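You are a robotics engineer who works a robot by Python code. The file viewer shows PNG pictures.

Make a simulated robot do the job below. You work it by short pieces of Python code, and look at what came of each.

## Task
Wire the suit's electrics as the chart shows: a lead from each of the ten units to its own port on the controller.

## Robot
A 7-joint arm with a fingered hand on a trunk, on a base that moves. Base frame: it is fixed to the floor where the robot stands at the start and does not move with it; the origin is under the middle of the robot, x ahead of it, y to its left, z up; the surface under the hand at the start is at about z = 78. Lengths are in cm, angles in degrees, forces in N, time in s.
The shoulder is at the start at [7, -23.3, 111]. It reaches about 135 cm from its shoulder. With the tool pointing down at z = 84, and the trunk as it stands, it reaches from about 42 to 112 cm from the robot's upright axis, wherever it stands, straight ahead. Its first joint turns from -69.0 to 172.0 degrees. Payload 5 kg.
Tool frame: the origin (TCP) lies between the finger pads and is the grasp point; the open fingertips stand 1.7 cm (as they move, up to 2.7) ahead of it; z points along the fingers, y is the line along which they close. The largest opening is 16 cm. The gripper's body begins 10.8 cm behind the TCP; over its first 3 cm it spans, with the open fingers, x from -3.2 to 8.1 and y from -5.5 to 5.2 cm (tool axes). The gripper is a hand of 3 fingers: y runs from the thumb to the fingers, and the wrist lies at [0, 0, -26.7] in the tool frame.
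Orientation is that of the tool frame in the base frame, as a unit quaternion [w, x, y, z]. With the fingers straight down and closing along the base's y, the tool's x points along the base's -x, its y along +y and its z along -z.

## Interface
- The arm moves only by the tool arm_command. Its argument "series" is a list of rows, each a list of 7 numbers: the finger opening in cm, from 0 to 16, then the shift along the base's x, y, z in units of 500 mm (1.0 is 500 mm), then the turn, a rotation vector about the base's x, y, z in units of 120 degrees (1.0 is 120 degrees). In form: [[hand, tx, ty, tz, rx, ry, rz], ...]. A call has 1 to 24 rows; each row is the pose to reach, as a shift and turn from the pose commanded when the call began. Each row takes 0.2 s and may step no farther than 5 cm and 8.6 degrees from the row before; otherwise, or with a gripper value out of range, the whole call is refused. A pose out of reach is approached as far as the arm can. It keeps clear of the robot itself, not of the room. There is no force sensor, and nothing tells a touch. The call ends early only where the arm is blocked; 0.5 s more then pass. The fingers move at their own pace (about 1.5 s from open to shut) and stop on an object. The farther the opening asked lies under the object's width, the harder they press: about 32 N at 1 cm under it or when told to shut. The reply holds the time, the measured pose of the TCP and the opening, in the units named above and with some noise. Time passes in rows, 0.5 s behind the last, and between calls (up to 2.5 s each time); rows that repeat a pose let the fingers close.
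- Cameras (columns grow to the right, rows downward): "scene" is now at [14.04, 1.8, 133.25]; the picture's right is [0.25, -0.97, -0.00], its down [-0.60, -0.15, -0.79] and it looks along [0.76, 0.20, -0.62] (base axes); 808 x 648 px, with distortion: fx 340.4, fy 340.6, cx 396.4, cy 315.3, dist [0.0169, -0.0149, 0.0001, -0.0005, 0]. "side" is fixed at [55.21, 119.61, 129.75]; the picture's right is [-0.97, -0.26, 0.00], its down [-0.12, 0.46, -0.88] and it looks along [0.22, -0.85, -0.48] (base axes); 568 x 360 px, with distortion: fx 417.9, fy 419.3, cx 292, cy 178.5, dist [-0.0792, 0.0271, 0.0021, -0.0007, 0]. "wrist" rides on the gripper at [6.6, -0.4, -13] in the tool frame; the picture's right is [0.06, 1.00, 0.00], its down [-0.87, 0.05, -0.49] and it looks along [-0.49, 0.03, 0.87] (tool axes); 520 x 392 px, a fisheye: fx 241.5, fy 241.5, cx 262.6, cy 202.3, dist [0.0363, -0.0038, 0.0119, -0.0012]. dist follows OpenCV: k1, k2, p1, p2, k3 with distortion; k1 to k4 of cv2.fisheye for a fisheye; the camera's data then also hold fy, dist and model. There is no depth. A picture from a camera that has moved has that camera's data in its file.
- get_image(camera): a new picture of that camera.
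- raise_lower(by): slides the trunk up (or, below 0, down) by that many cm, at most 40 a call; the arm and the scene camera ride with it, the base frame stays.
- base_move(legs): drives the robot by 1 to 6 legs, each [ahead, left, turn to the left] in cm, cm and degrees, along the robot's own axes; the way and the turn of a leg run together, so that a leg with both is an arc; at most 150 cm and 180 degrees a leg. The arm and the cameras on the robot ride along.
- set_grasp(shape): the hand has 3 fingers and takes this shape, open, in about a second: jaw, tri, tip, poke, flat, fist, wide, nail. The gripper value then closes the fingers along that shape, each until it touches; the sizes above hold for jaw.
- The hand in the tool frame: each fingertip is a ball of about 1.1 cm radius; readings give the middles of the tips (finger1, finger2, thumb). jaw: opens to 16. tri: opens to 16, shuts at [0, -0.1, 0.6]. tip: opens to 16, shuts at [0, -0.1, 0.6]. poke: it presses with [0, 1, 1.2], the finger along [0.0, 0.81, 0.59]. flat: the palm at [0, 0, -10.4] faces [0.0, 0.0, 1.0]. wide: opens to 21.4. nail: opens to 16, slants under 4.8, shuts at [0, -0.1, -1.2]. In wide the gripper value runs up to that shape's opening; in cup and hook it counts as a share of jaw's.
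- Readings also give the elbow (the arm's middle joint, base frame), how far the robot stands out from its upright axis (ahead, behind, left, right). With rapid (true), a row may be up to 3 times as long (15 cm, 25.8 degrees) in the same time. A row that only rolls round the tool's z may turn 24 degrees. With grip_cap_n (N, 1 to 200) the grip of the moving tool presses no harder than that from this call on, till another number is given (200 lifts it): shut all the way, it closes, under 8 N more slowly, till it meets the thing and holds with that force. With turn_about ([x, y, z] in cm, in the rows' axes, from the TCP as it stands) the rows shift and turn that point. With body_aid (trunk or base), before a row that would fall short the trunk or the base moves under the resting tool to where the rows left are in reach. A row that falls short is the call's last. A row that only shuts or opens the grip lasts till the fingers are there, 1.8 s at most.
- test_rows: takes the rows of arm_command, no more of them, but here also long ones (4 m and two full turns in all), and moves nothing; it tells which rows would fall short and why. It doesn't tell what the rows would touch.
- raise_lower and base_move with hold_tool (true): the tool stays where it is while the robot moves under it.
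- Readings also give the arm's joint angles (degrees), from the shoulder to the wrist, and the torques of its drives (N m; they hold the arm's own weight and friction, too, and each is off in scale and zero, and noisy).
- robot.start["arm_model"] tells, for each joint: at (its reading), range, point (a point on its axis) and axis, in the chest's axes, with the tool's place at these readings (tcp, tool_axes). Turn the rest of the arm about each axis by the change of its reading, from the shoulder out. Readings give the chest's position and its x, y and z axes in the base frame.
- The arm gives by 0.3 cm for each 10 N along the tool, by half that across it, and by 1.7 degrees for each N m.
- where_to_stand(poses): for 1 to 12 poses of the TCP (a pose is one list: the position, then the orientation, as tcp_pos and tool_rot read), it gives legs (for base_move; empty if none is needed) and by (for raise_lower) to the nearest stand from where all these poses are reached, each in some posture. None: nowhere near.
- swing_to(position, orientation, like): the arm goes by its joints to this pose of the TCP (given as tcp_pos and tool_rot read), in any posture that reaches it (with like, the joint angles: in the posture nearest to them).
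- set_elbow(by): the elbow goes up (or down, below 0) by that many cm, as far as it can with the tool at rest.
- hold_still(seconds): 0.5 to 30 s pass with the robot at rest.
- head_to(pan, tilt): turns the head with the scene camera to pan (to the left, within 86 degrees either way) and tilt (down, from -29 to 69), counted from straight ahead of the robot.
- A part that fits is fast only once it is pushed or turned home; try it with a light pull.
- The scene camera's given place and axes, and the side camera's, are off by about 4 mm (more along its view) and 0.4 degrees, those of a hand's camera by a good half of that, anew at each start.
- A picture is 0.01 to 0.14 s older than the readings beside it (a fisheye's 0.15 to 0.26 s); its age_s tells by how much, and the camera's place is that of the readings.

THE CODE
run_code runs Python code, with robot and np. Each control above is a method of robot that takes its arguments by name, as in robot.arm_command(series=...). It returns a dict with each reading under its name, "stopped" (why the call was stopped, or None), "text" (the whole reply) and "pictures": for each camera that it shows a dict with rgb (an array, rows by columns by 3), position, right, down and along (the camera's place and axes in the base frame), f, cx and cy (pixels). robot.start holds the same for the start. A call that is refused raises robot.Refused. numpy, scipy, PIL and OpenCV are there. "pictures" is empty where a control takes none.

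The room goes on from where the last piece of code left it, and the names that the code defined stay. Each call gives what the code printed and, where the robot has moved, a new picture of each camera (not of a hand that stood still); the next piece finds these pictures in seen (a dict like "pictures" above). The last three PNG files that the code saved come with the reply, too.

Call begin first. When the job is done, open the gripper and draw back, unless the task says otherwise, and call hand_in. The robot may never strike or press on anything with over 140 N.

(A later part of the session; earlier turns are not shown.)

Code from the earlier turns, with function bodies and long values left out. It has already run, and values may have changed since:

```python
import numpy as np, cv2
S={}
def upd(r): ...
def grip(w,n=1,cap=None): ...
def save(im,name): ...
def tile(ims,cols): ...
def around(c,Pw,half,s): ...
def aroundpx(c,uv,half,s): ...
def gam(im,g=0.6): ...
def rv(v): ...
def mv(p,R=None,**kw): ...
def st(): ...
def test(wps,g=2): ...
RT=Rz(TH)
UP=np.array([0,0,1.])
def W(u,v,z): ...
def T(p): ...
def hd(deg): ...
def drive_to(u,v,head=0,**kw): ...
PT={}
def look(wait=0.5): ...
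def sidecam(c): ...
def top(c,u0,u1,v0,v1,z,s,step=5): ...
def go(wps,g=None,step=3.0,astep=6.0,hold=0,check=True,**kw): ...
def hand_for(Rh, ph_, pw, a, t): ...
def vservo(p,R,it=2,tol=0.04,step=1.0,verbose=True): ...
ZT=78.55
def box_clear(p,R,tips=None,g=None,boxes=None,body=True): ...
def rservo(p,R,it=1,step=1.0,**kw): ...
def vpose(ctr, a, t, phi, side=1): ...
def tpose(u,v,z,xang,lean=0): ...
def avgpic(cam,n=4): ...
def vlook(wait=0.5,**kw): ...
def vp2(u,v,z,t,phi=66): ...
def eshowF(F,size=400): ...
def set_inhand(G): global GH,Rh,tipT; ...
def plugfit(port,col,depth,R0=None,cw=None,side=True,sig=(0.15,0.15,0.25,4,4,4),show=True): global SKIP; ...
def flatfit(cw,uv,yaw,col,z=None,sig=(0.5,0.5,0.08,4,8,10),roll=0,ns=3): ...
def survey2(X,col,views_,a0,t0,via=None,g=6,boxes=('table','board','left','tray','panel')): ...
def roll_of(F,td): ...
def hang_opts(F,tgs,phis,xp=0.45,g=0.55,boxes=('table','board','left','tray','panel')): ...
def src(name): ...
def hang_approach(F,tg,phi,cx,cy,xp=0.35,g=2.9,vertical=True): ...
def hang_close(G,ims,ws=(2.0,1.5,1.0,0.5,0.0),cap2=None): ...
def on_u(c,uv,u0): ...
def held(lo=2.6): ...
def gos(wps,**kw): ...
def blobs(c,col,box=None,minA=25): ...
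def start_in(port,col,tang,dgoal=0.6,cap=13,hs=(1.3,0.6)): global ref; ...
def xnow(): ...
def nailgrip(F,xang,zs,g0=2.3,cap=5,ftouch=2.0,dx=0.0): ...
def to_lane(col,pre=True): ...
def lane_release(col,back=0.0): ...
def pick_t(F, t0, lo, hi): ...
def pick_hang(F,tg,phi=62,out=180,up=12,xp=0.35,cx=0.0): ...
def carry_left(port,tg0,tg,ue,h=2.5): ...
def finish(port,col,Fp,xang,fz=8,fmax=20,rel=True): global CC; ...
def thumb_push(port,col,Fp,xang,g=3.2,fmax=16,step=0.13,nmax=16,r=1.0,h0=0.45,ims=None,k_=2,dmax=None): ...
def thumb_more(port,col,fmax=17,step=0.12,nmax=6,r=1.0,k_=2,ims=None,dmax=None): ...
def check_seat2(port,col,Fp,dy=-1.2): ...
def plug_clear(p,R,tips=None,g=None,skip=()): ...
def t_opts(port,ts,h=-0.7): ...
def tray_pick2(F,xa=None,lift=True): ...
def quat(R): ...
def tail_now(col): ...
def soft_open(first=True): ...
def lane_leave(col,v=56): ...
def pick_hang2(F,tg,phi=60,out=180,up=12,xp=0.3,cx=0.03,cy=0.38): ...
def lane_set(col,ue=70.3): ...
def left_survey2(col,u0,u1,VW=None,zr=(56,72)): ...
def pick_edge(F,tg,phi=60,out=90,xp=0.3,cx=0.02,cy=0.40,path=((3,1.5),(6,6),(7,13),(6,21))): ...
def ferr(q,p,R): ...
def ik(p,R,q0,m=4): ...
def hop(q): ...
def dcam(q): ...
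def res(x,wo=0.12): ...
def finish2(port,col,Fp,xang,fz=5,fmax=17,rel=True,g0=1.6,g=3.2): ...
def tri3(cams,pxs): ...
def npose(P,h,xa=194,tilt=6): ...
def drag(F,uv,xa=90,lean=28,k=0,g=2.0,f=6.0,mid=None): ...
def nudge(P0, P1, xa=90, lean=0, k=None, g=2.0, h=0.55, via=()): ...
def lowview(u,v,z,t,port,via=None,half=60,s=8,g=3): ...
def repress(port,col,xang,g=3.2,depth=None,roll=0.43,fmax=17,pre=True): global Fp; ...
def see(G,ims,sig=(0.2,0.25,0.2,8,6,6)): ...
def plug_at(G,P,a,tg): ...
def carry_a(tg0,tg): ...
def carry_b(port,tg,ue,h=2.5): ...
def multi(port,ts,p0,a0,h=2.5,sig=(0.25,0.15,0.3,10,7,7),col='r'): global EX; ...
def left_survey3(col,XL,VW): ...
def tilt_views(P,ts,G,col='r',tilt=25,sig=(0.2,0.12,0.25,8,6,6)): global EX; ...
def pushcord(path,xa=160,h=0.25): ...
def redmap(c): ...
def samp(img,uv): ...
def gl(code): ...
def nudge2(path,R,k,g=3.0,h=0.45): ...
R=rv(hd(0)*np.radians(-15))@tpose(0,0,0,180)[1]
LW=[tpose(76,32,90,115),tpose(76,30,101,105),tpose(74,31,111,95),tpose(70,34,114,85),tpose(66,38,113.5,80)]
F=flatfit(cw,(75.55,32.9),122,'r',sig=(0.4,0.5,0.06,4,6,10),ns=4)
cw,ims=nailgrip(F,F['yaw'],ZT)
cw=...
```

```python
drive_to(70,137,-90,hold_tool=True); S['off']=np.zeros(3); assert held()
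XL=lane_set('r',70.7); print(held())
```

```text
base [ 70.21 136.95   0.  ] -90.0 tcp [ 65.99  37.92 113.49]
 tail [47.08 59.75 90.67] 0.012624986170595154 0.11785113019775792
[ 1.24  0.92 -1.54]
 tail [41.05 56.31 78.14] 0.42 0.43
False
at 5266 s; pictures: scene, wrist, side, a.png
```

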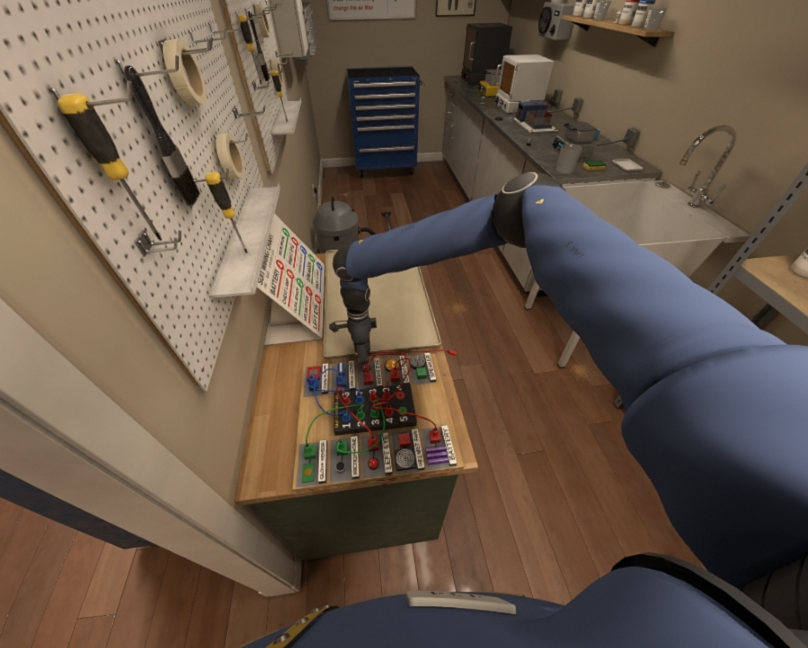

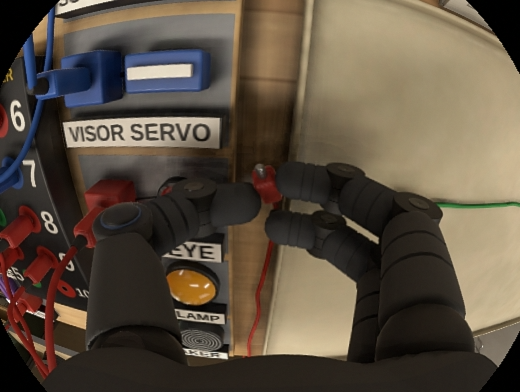

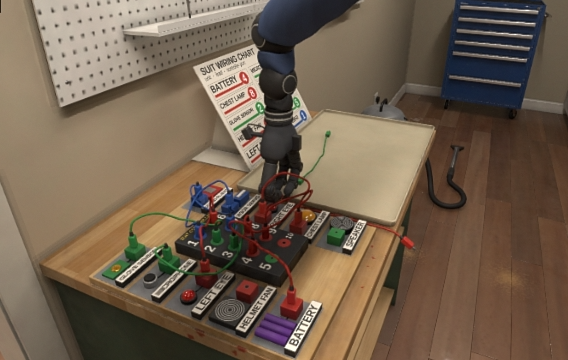

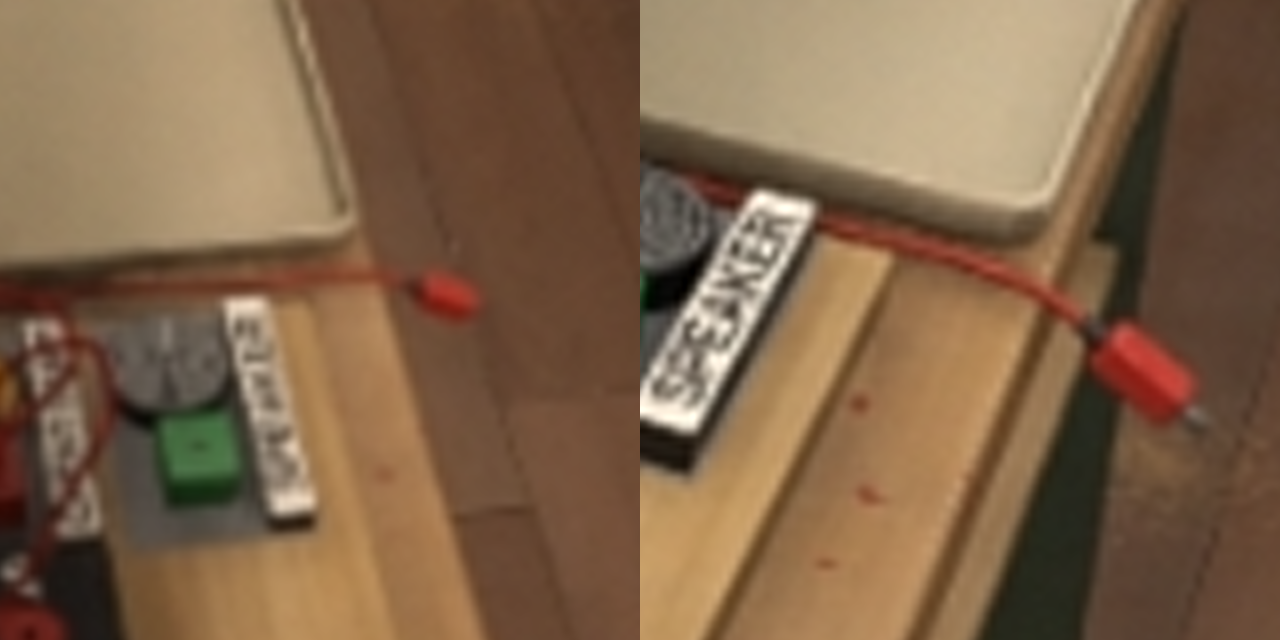

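```python
mv(*tpose(70.0,54.0,80.05,0),step=0.4); upd(robot.hold_still(seconds=1)); XL=tail_now('r')
assert XL[2]>76.9
soft_open(); XL=tail_now('r')
gos([(S['cp']+UP*8,S['cR']),tpose(58,54,100,45),tpose(44,58,96,110)],step=2.5,g=3)
upd(robot.set_grasp(shape='jaw')); S['g']=7
gos([tpose(33,58,90,165)],step=2.5,g=7)
mv(*vpose(W(34,55,78.5),-UP,hd(180),55),g=7); cw=look(1.0)
px,r_=blobs(cw,'r',(215,110,320,235)); X=on_u(cw,px,41.0); print(px,r_,T(X))
a0=-UP*0.75+hd(180)*0.66
F=survey2(X,'r',[(150,62,(-5,4,2.5)),(180,62,(-5.5,0,2.5)),(210,62,(-5,-4,2.5))],a0/np.linalg.norm(a0),hd(180),g=7)
hang_opts(F,(160,170,180,190,200,210),(55,59),xp=0.4)
```

```text
tail [41.13 56.52 77.79] 0.39 0.51
 g 0.75 [ 1.47  1.28 -1.65]
 g 1.07 [ 1.6   1.3  -1.82]
 g 1.40 [ 1.81  1.48 -1.99]
 g 2.20 [ 2.17  2.13 -2.45]
 tail [40.89 56.47 76.93] 0.36 0.53
(259.0, 187.0) 8.054300308227539 [41.   54.42 74.79]
 plug [40.93 54.47 75.17] a [-0.59 -0.02 -0.81] w [-0.05 -1.    0.06] [171, 134, 172] rms 0.23 sd [0.05 0.04 0.04 1.04 0.55 0.28] [386, 384, 384, 372, 336]
160 roll -21 [(55, -1.17, 0.02, 0.22), (59, -1.26, -0.02, 0.25)]
170 roll -9 [(55, -0.44, 0.02, 0.12), (59, -0.62, 0.0, 0.14)]
180 roll 3 [(55, 0.35, -0.02, 0.1), (59, 0.16, 0.0, 0.12)]
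190 roll 16 [(55, 0.9, -0.02, 0.16), (59, 0.79, 0.0, 0.19)]
200 roll 28 [(55, -0.09, 0.02, 0.3), (59, -0.49, 0.04, 0.34)]
210 roll 39 [(55, -1.2, 0.02, 0.38), (59, -1.56, 0.02, 0.41)]
at 5294 s; pictures: scene, wrist, side, b.png, a.png
```

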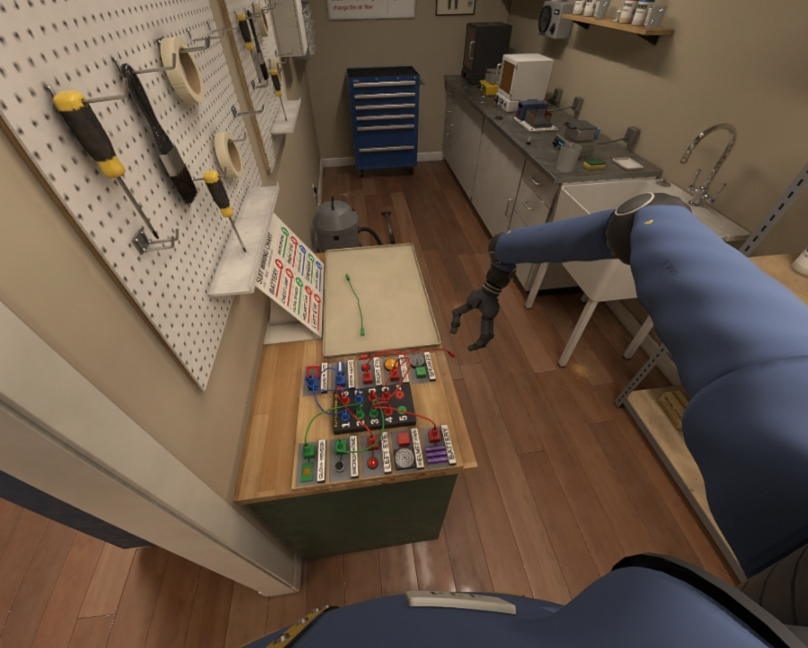

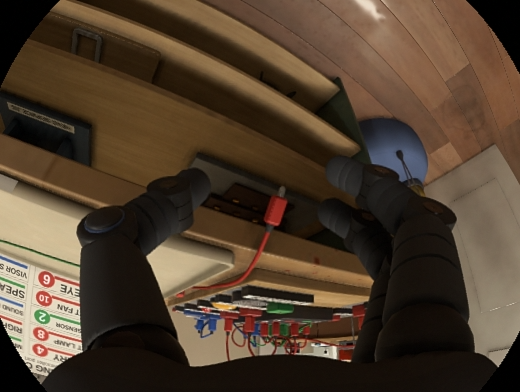

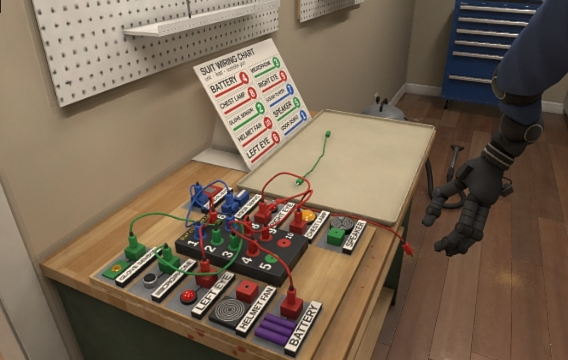

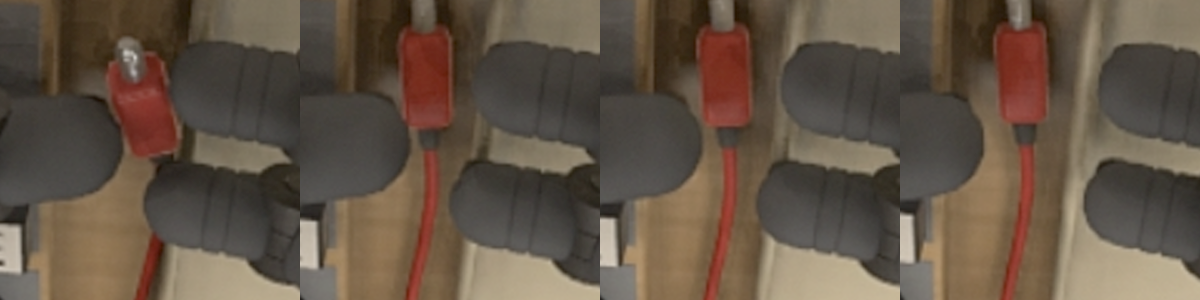

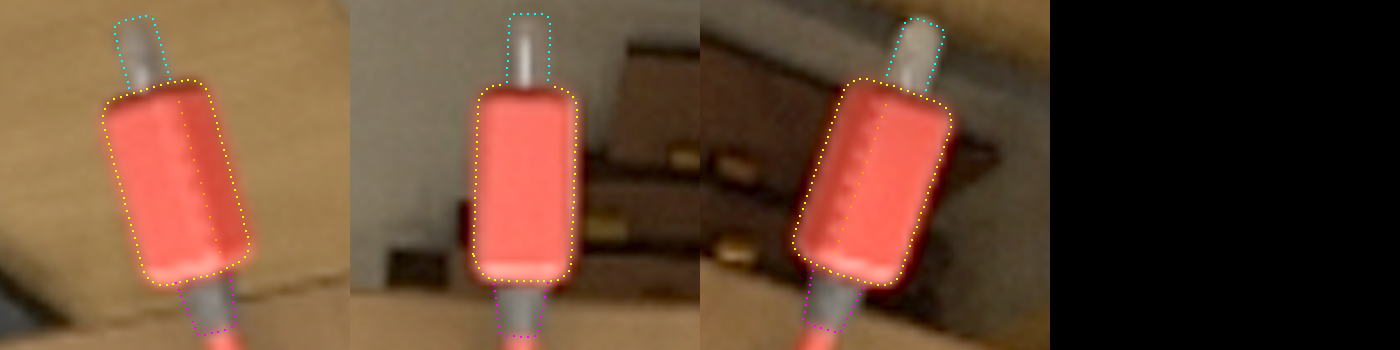

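```python
G,ims=hang_approach(F,192,55,-0.01,0.2,xp=0.4,g=2.8,vertical=False)
G=hang_close(G,ims,ws=(1.7,1.2,0.7,0.0),cap2=5.5); assert held(2.0)
p0=S['cp'].copy(); go([(p0+hd(180)*0.3+UP*3,None),(p0+UP*7,None),(p0-hd(180)*1.5+UP*12,None)],step=1.3)
set_inhand(G); G=carry_a(195,208); t_opts('fan',(185,195,208,220,235))
```

```text
refit [41.01 54.39 75.15] [-0.58 -0.02 -0.81] [ 0.17 -0.98 -0.09] [182, 151, 137, 173] 0.23
 in hand [0.14 0.23 0.93] a [ 0.6  -0.01  0.8 ] w [ 0.1  -0.99 -0.09] [193] rms 0.19 [(np.float64(146.6), 0.0, 0.0), (np.float64(146.6), 0.0, 0.1), (np.float64(146.6), 0.0, 0.1)]
 want [0.22 0.2  0.88]
1.7 [ 1.83  1.85 -2.12]
1.2 [ 1.52  1.64 -1.77]
0.7 [ 1.3   1.37 -1.59]
0.0 [ 1.3   1.44 -1.41]
[ 1.3   1.44 -1.41]
 in hand [0.08 0.11 0.98] a [ 0.52 -0.03  0.86] w [ 0.32 -0.92 -0.23] [130] rms 0.25 [(np.float64(106.0), 0.0, 0.0), (np.float64(105.9), 0.0, 0.0), (np.float64(105.9), 0.0, 0.0), (np.float64(105.9), 0.0, 0.0), (np.float64(105.9), 0.0, 0.0)]
 tipT [1.23 0.04 2.88] axis [ 0.52 -0.03  0.86] t [ 0.86  0.02 -0.52]
 in hand [0.15 0.11 0.88] a [ 0.53 -0.05  0.85] w [ 0.12 -0.98 -0.14] [121] [97, 97, 90, 87] [ 1.11  1.39 -1.41]
 tipT [ 1.33 -0.01  2.76] axis [ 0.53 -0.05  0.85] t [ 0.85  0.03 -0.53]
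185 {'batt': 3.75, 'p4': 4.19, 'leye': 5.22} {'board': 2.68, 'left': 0.93, 'right': 11.6}
195 {'batt': 3.04, 'p4': 3.56, 'leye': 5.51} {'board': 2.68, 'left': 0.93, 'right': 11.32}
208 {'batt': 2.23, 'p4': 2.69, 'leye': 5.48} {'board': 2.68, 'left': 0.93, 'right': 11.19}
220 {'batt': 1.76, 'p4': 1.99, 'p3': 4.68} {'board': 2.68, 'left': 0.93, 'right': 10.81}
235 {'p4': 1.85, 'batt': 1.91, 'p3': 3.6} {'board': 2.68, 'left': 0.93, 'right': 9.69}
at 5324 s; pictures: scene, wrist, side, a.png
```

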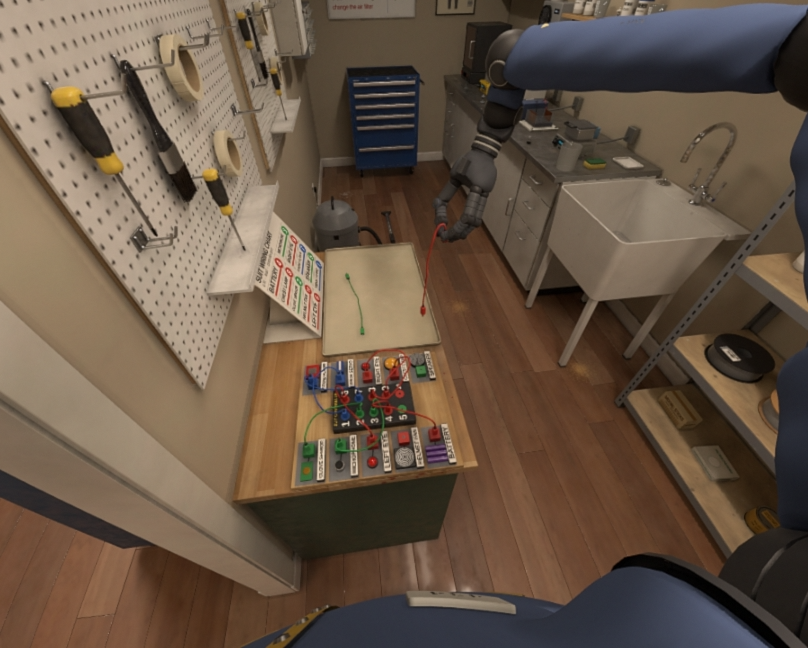

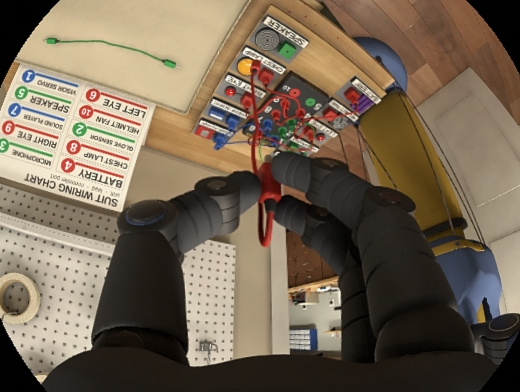

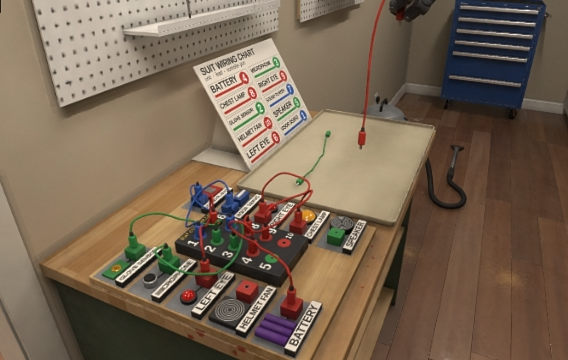

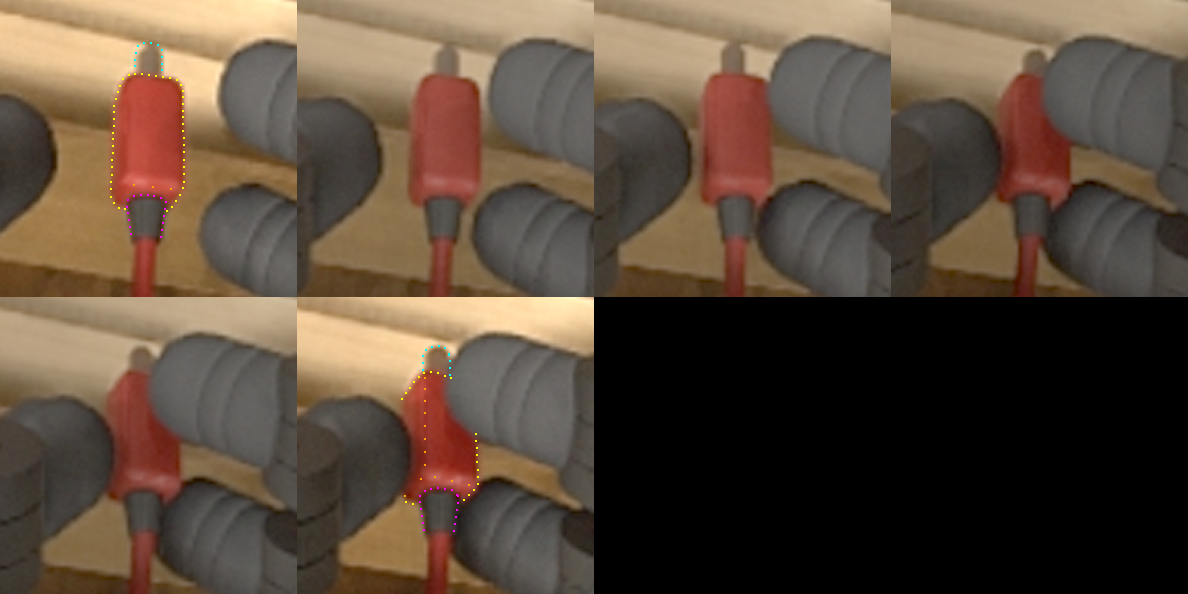

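```python
G=carry_b('fan',208,61)
```

```text
base [ 73.11 153.29   0.  ] -89.9 tcp [ 48.83  71.68 122.06]
[[1.46, 1.18, 0.62], [-1.51, 1.33, 0.65], [-0.03, -1.41, 0.48]]
 in hand [0.11 0.09 0.94] a [ 0.52 -0.03  0.85] w [ 0.27 -0.94 -0.2 ] [119, 16] [129, 121, 112, 110] [ 1.18  1.33 -1.41]
 tipT [1.27 0.03 2.84] axis [ 0.52 -0.03  0.85] t [ 0.85  0.02 -0.52]
 fit [0.1  0.09 0.96] [ 0.52 -0.03  0.85] [126, 17] rms 0.24 [0.03 0.01 0.05 1.66 0.55 0.34] [(np.float64(130.6), 0.0, 0.0), (np.float64(130.2), 0.01, 0.8)] dv [0.02 0.02 0.02]
 tipT [1.27 0.03 2.85] axis [ 0.52 -0.03  0.85] t [ 0.85  0.02 -0.52]
t 5352.4 p [74.98 72.57 87.53] err [ 0.03  0.13 -0.1 ] [-0.28  0.33  0.08] q [  89.8   36.5 -119.7   95.6  -46.7   25.8  -58. ] g 0.63
at 5352 s; pictures: scene, wrist, side, b.png, c.png
```

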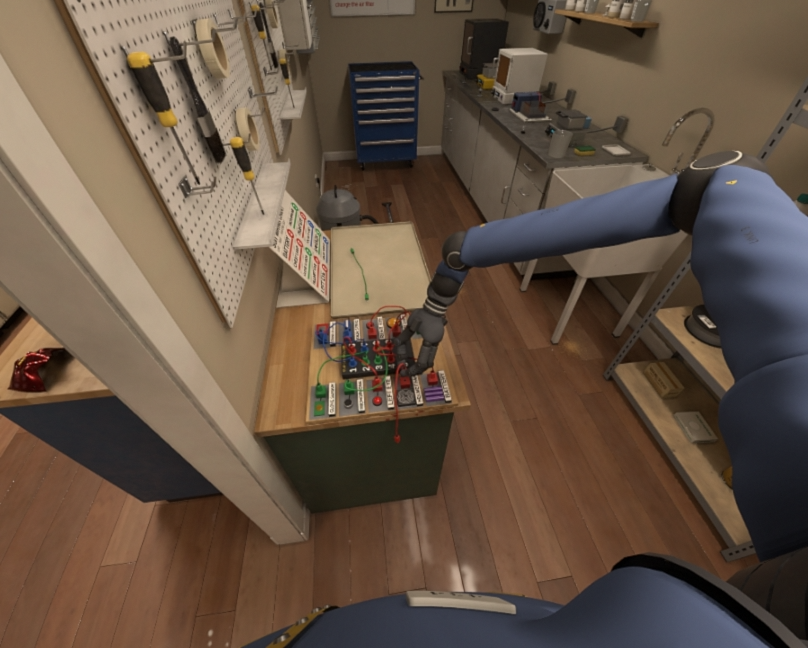

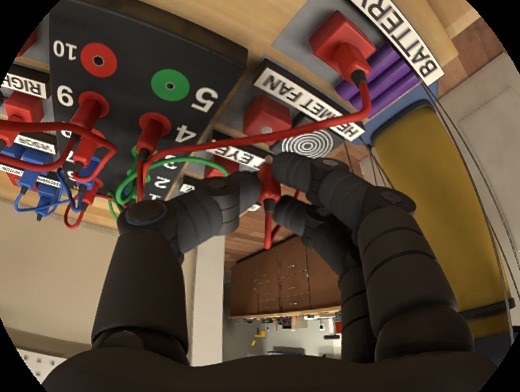

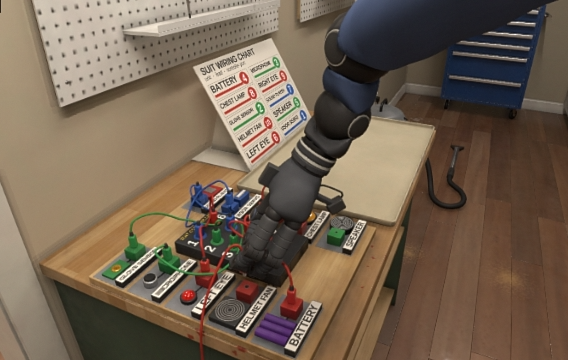

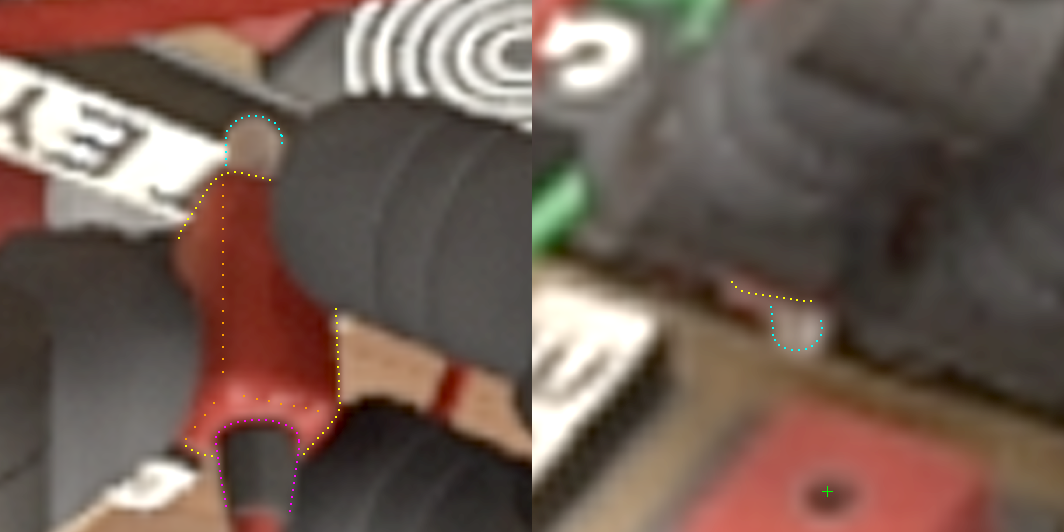

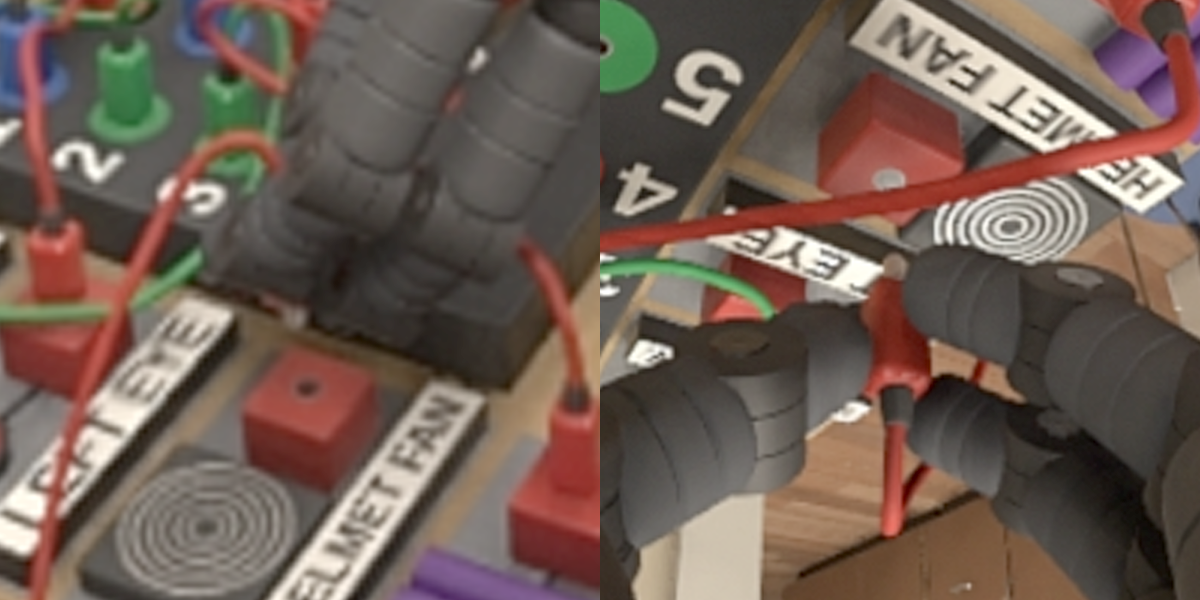

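```python
Fp,log=start_in('fan','r',208,dgoal=0.65,cap=12); print(log)
```

```text
fit [0.16 0.11 0.98] [ 0.57 -0.06  0.82] [116, 4] rms 0.24 [0.03 0.01 0.06 1.83 0.72 0.37] [(np.float64(85.4), 0.0, 0.0), (np.float64(85.4), 0.0, 0.1)] dv [-0. -0. -0.]
 tipT [ 1.43 -0.03  2.79] axis [ 0.57 -0.06  0.82] t [ 0.82  0.04 -0.57]
 fit [0.16 0.11 0.96] [ 0.57 -0.06  0.82] [116, 9] rms 0.26 [0.03 0.01 0.06 1.74 0.91 0.41] [(np.float64(96.9), 0.0, 0.0), (np.float64(96.9), 0.0, 0.1)] dv [0. 0. 0.]
 tipT [ 1.42 -0.03  2.78] axis [ 0.57 -0.06  0.82] t [ 0.82  0.04 -0.57]
  vservo [-0.02 -0.01 -0.11] [-0.02  0.02 -0.21] 25
  vservo [ 0.06 -0.01  0.04] [-0.02  0.03 -0.21] 23
  vservo [-0.06  0.03  0.07] [-0.03  0.03 -0.21] 24
  d -0.02 F 0.9 [-0.02 -0.05] [ 1.18  1.43 -1.5 ]
  d 0.11 F 3.0 [-0.   -0.03] [ 1.18  1.43 -1.5 ]
  d 0.20 F 3.3 [ 0.01 -0.01] [ 1.18  1.43 -1.5 ]
  d 0.29 F 5.4 [ 0.02 -0.04] [ 1.18  1.43 -1.5 ]
  d 0.46 F 5.6 [-0.03  0.01] [ 1.12  1.43 -1.5 ]
  depth 0.29 axis [ 0.02  0.   -1.  ] n [-0.95 -0.32 -0.02] [89, 0] sdz 0.04
  depth 0.27 axis [ 0.02  0.02 -1.  ] n [-0.96 -0.28 -0.02] [84, 0] sdz 0.04
     F 5.7 tool z 2.57 [ 1.23  1.43 -1.35]
  depth 0.35 axis [-0.01 -0.01 -1.  ] n [-0.97 -0.25  0.01] [88, 0] sdz 0.04
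     F 9.6 tool z 2.49 [ 1.23  1.43 -1.34]
  depth 0.37 axis [-0.   -0.02 -1.  ] n [-0.95 -0.3   0.01] [96, 0] sdz 0.04
     F 12.4 tool z 2.45 [ 1.23  1.43 -1.34]
  depth 0.38 axis [ 0.    0.01 -1.  ] n [-0.96 -0.28 -0.01] [82, 0] sdz 0.04
     F 13.9 tool z 2.43 [ 1.23  1.43 -1.34]
[(np.float64(0.2673817657130977), 5.719370549646118), (np.float64(0.35401158470998073), 9.611503796764062), (np.float64(0.3732666435583818), 12.375780481531814), (np.float64(0.37780369220797727), 13.868910188492729)]
at 5374 s; pictures: scene, wrist, side, b.png, a.png
```

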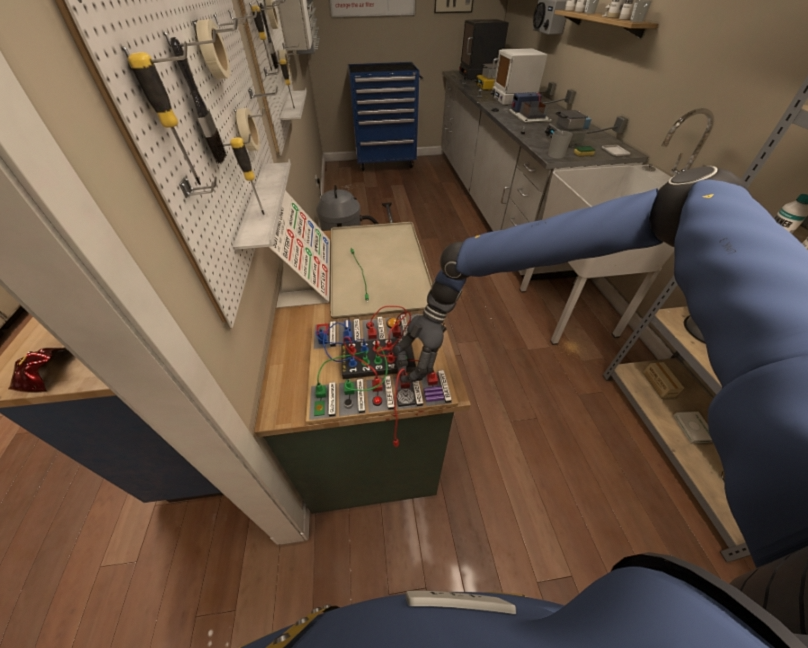

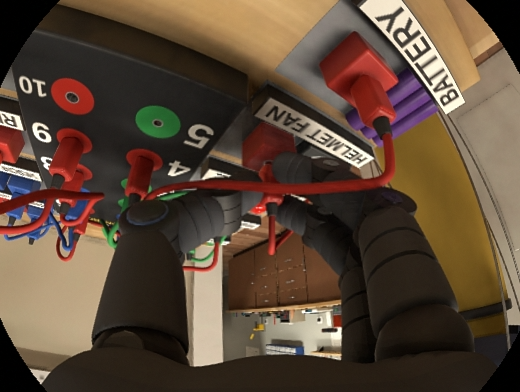

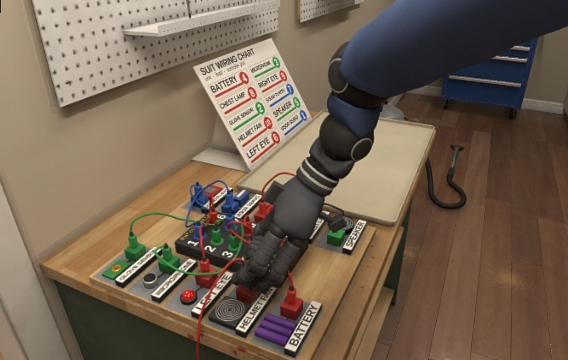

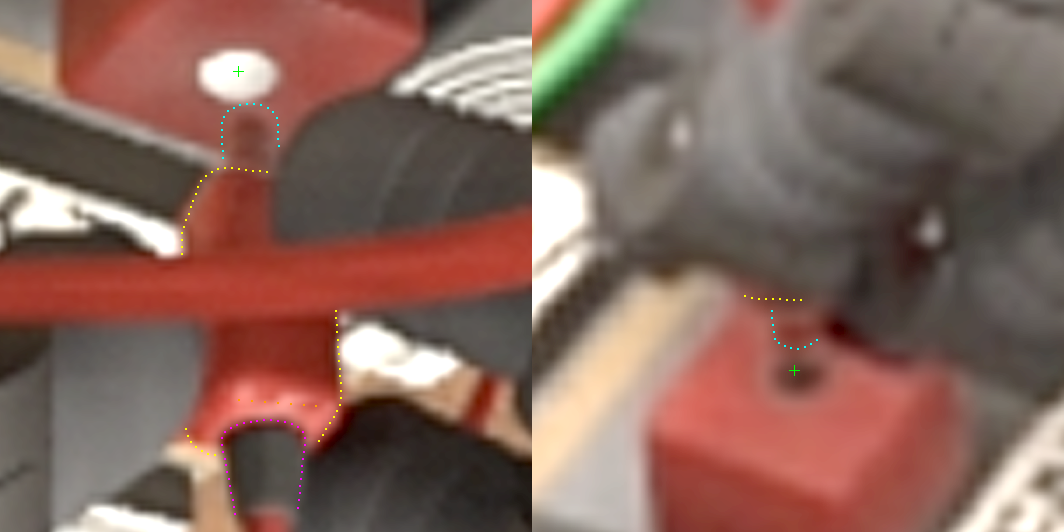

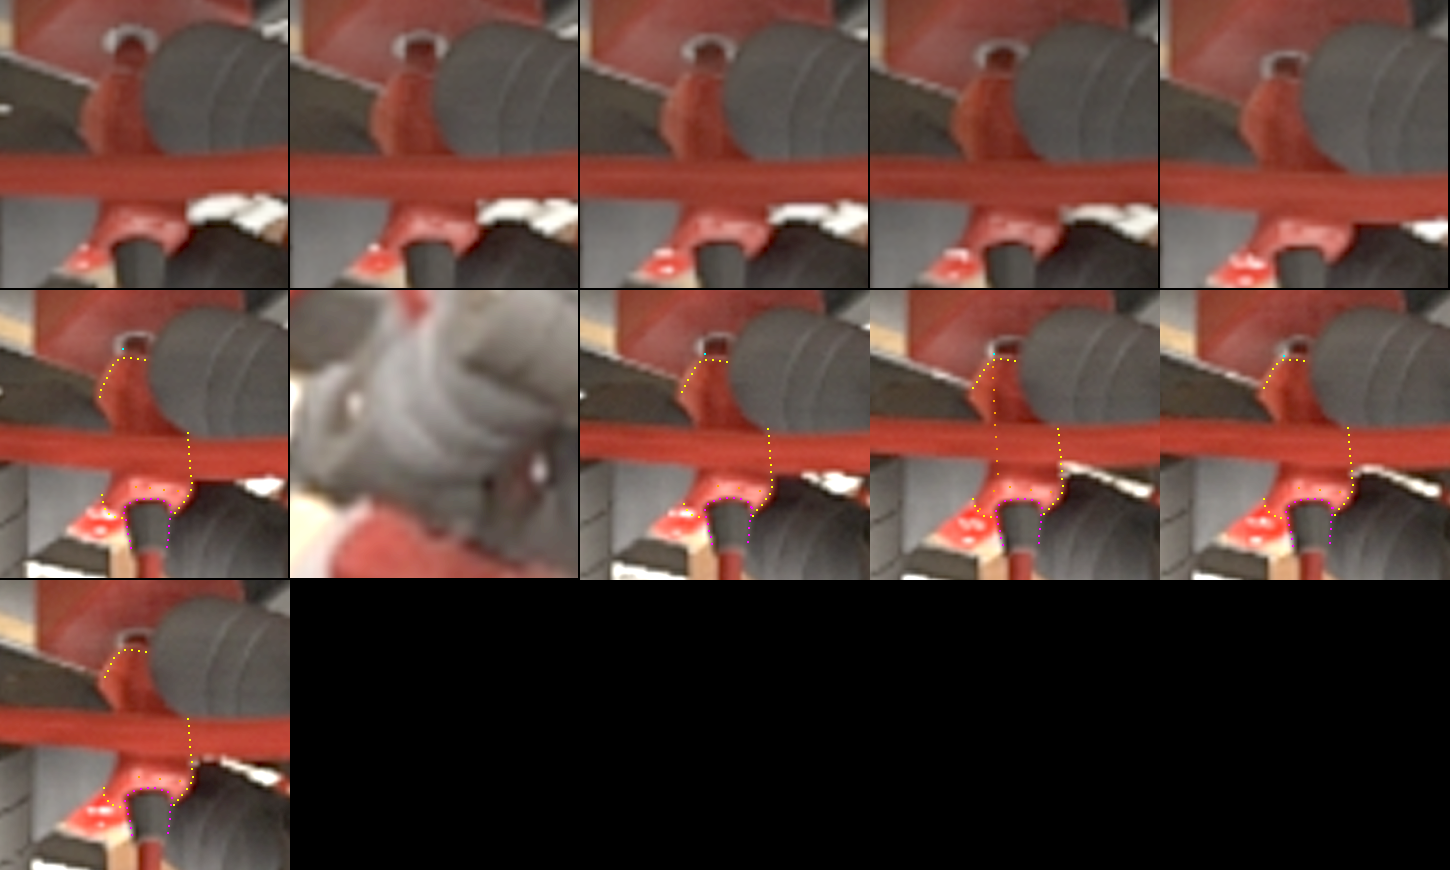

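```python
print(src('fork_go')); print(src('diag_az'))
F_,log=finish('fan','r',Fp,208,fz=13,fmax=20)
```

```text
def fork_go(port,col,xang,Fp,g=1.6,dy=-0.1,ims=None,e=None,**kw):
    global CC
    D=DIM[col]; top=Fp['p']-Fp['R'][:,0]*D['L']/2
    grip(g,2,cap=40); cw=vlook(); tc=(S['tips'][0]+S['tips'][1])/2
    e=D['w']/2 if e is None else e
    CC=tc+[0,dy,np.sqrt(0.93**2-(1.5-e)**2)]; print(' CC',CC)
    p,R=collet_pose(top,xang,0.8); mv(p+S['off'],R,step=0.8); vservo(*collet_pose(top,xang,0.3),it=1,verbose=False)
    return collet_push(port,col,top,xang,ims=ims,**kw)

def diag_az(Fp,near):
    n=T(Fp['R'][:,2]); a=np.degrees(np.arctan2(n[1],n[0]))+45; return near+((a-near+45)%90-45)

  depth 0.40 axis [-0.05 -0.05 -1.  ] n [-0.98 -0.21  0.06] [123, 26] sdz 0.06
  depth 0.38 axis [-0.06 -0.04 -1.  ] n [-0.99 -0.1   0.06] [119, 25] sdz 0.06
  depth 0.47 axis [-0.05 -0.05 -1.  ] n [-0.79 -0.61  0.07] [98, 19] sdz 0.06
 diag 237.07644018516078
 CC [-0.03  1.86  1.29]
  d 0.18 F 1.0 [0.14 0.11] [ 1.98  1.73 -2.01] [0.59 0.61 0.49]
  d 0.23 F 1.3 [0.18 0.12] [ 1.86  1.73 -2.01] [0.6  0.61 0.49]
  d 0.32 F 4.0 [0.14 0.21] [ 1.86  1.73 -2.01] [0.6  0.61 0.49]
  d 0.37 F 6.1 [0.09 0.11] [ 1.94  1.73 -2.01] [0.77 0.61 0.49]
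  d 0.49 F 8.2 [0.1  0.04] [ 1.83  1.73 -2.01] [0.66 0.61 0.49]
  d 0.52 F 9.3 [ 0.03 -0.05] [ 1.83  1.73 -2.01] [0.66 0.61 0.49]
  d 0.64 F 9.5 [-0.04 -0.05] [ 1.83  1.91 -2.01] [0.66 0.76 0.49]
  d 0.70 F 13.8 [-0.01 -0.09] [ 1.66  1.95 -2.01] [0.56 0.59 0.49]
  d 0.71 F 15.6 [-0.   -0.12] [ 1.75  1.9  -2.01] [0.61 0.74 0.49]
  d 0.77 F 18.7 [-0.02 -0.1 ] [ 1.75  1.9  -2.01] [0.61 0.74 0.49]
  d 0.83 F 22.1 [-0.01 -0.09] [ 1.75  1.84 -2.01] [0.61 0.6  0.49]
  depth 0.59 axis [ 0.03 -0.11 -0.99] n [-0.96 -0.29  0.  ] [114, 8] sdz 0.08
at 5405 s; pictures: scene, wrist, side, a.png, b.png
```

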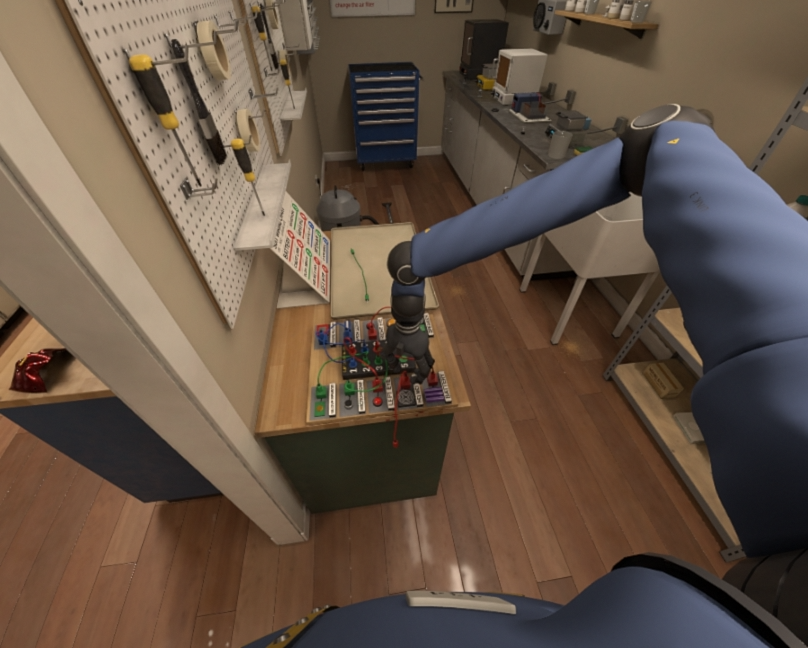

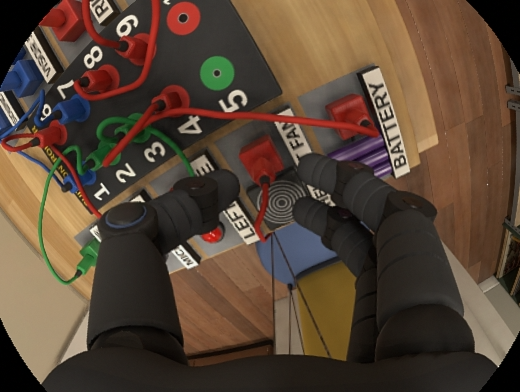

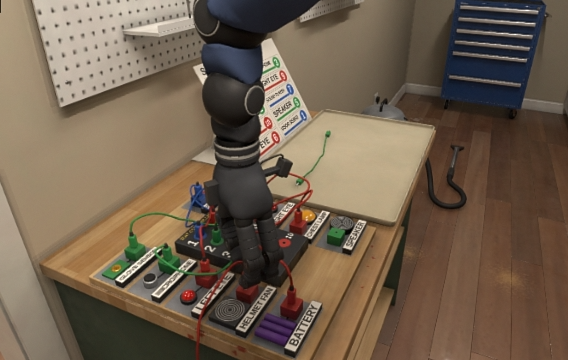

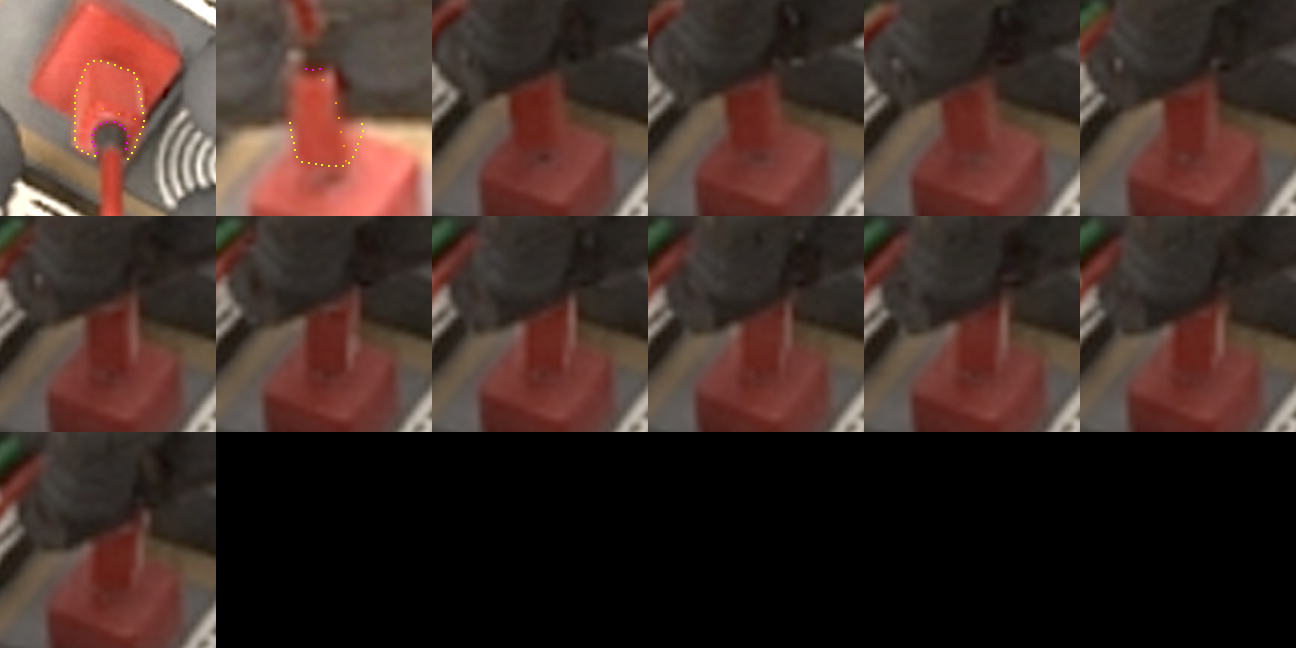

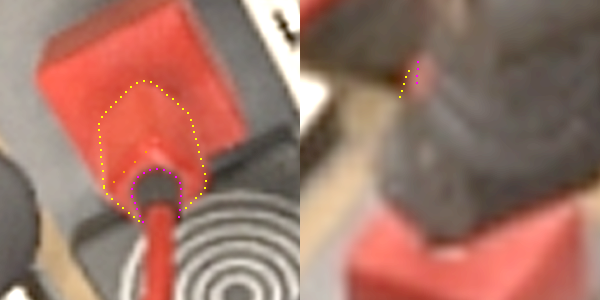

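```python
mv(S['cp']+UP*7,step=1.2); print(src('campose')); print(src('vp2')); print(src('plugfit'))
cd=sidecam(avgpic('side',3)[0])
p,R=vp2(60.5,87.5,91,125,45); print(min(box_clear(p,R,g=5).values()),plug_clear(p,R,g=5))
gos([tpose(58,86,99,180),vp2(60,88,97,130,50),(p,R)],step=1.5,astep=4,g=5); cw=vlook()
Fq=plugfit('fan','r',0.6,R0=F_['R'],cw=cw,sig=(0.1,0.1,0.25,10,7,7))
save(tile([gam(around(cd,W(*PT['fan'])+UP*1.5,20,12),0.7),gam(around(cw,W(*PT['fan'])+UP*1.5,40,6),0.7),eshowF(Fq,480)[0]],3),'a.png')
```

```text
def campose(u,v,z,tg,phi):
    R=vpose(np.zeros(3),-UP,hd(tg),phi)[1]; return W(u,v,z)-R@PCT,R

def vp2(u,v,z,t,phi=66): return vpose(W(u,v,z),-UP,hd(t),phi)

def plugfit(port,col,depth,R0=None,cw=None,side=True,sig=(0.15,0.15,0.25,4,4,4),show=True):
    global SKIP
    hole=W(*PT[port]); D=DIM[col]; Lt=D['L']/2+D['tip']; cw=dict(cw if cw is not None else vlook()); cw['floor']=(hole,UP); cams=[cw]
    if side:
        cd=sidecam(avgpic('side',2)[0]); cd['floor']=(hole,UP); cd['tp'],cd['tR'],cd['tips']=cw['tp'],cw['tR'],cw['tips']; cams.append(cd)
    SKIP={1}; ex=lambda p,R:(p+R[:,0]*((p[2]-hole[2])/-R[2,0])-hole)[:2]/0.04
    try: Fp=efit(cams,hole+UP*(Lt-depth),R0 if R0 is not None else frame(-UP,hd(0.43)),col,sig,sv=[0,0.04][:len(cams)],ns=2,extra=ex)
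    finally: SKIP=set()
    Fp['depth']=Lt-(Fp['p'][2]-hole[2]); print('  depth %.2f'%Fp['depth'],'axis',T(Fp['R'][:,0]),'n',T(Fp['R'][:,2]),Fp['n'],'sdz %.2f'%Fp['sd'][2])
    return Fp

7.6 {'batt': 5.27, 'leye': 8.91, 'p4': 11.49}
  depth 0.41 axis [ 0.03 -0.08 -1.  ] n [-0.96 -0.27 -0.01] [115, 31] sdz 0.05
at 5416 s; pictures: scene, wrist, side, a.png
```

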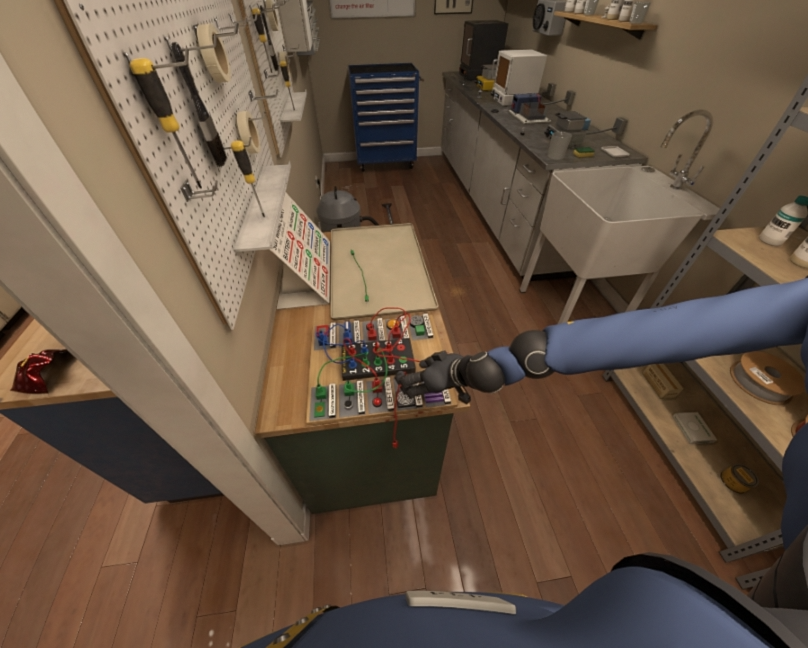

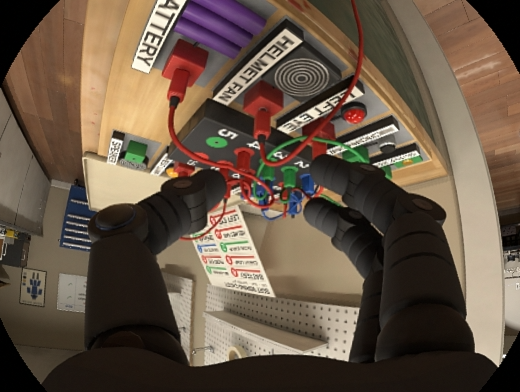

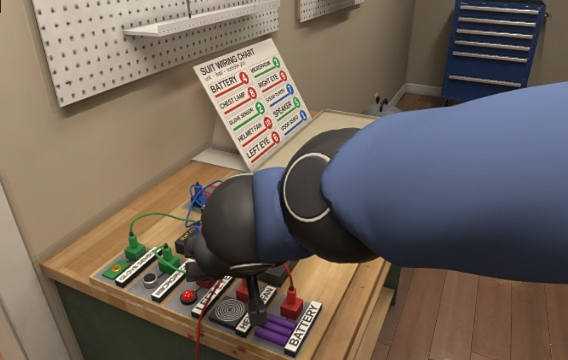

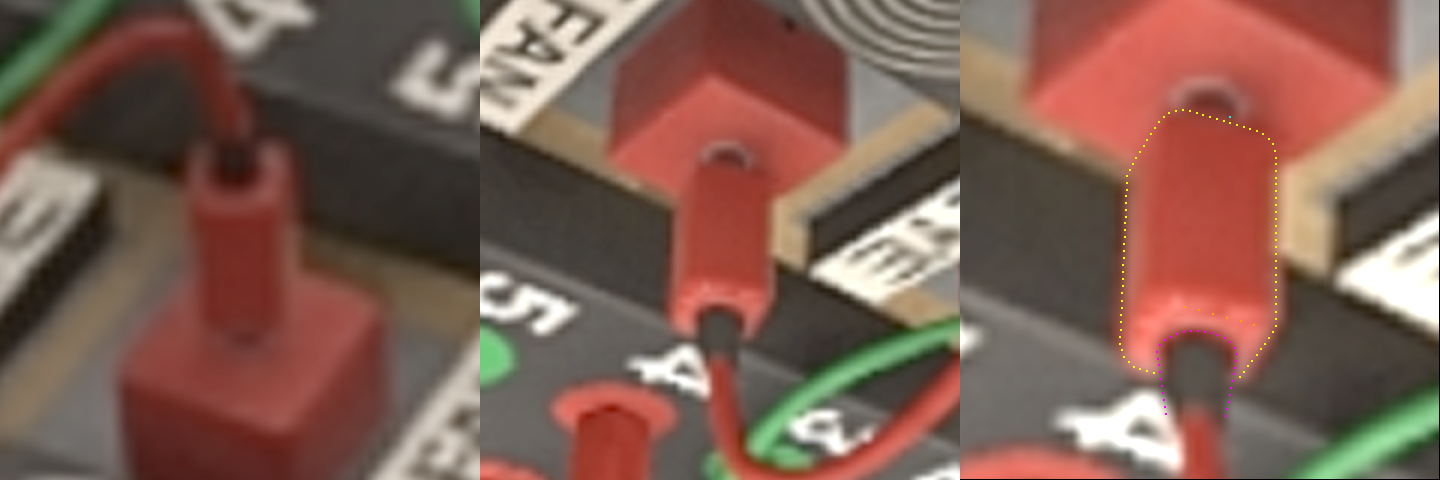

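```python
def regrip_pose(Fq,tg,pin=(0.0,0.38,1.4),ain=(0.55,0.03,0.835)):
    a=Fq['R'][:,0]; t=hd(tg)-a*(hd(tg)@a); t/=np.linalg.norm(t)
    ah=np.array(ain)/np.linalg.norm(ain); th=np.array([1.,0,0]); th=th-ah*(th@ah); th/=np.linalg.norm(th)
    return hand_for(np.stack([ah,np.cross(th,ah),th],1),np.array(pin),Fq['p'],a,t)
pG,RG=regrip_pose(Fq,218); print(roll_of(Fq,hd(218)),plug_clear(pG,RG,g=2.6),box_clear(pG,RG,g=2.6,boxes=('ctl','left')))
gos([vp2(60,88,97,130,50),tpose(58,85,99,180),(pG-RG[:,2]*8,RG)],step=1.5,astep=4,g=2.6)
cw=vservo(pG-RG[:,2]*3,RG,it=1,verbose=False)
F2=plugfit('fan','r',0.41,R0=Fq['R'],cw=cw,sig=(0.1,0.1,0.15,6,4,4))
pG,RG=regrip_pose(F2,218); vservo(pG-RG[:,2]*1.2,RG,it=1,verbose=False); cw=vservo(pG,RG,it=1,verbose=False)
F3=plugfit('fan','r',F2['depth'],R0=F2['R'],cw=cw,sig=(0.1,0.1,0.15,6,4,4)); print(S['vR'].T@(F3['p']-S['vp']),S['tips'][:,1])
save(tile(eshowF(F2,400)+eshowF(F3,400),4),'a.png')
```

```text
22.474390879739474 {'batt': 1.41, 'p4': 2.99, 'leye': 5.24} {'ctl': 1.95, 'left': 1.25}
  depth 0.40 axis [ 0.05 -0.08 -1.  ] n [-0.88 -0.47 -0.01] [109, 38] sdz 0.03
  depth 0.39 axis [ 0.04 -0.08 -1.  ] n [-0.94 -0.35 -0.01] [127, 28] sdz 0.02
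[-0.05  0.44  1.31] [ 2.37  2.47 -2.49]
at 5431 s; pictures: scene, wrist, side, a.png
```

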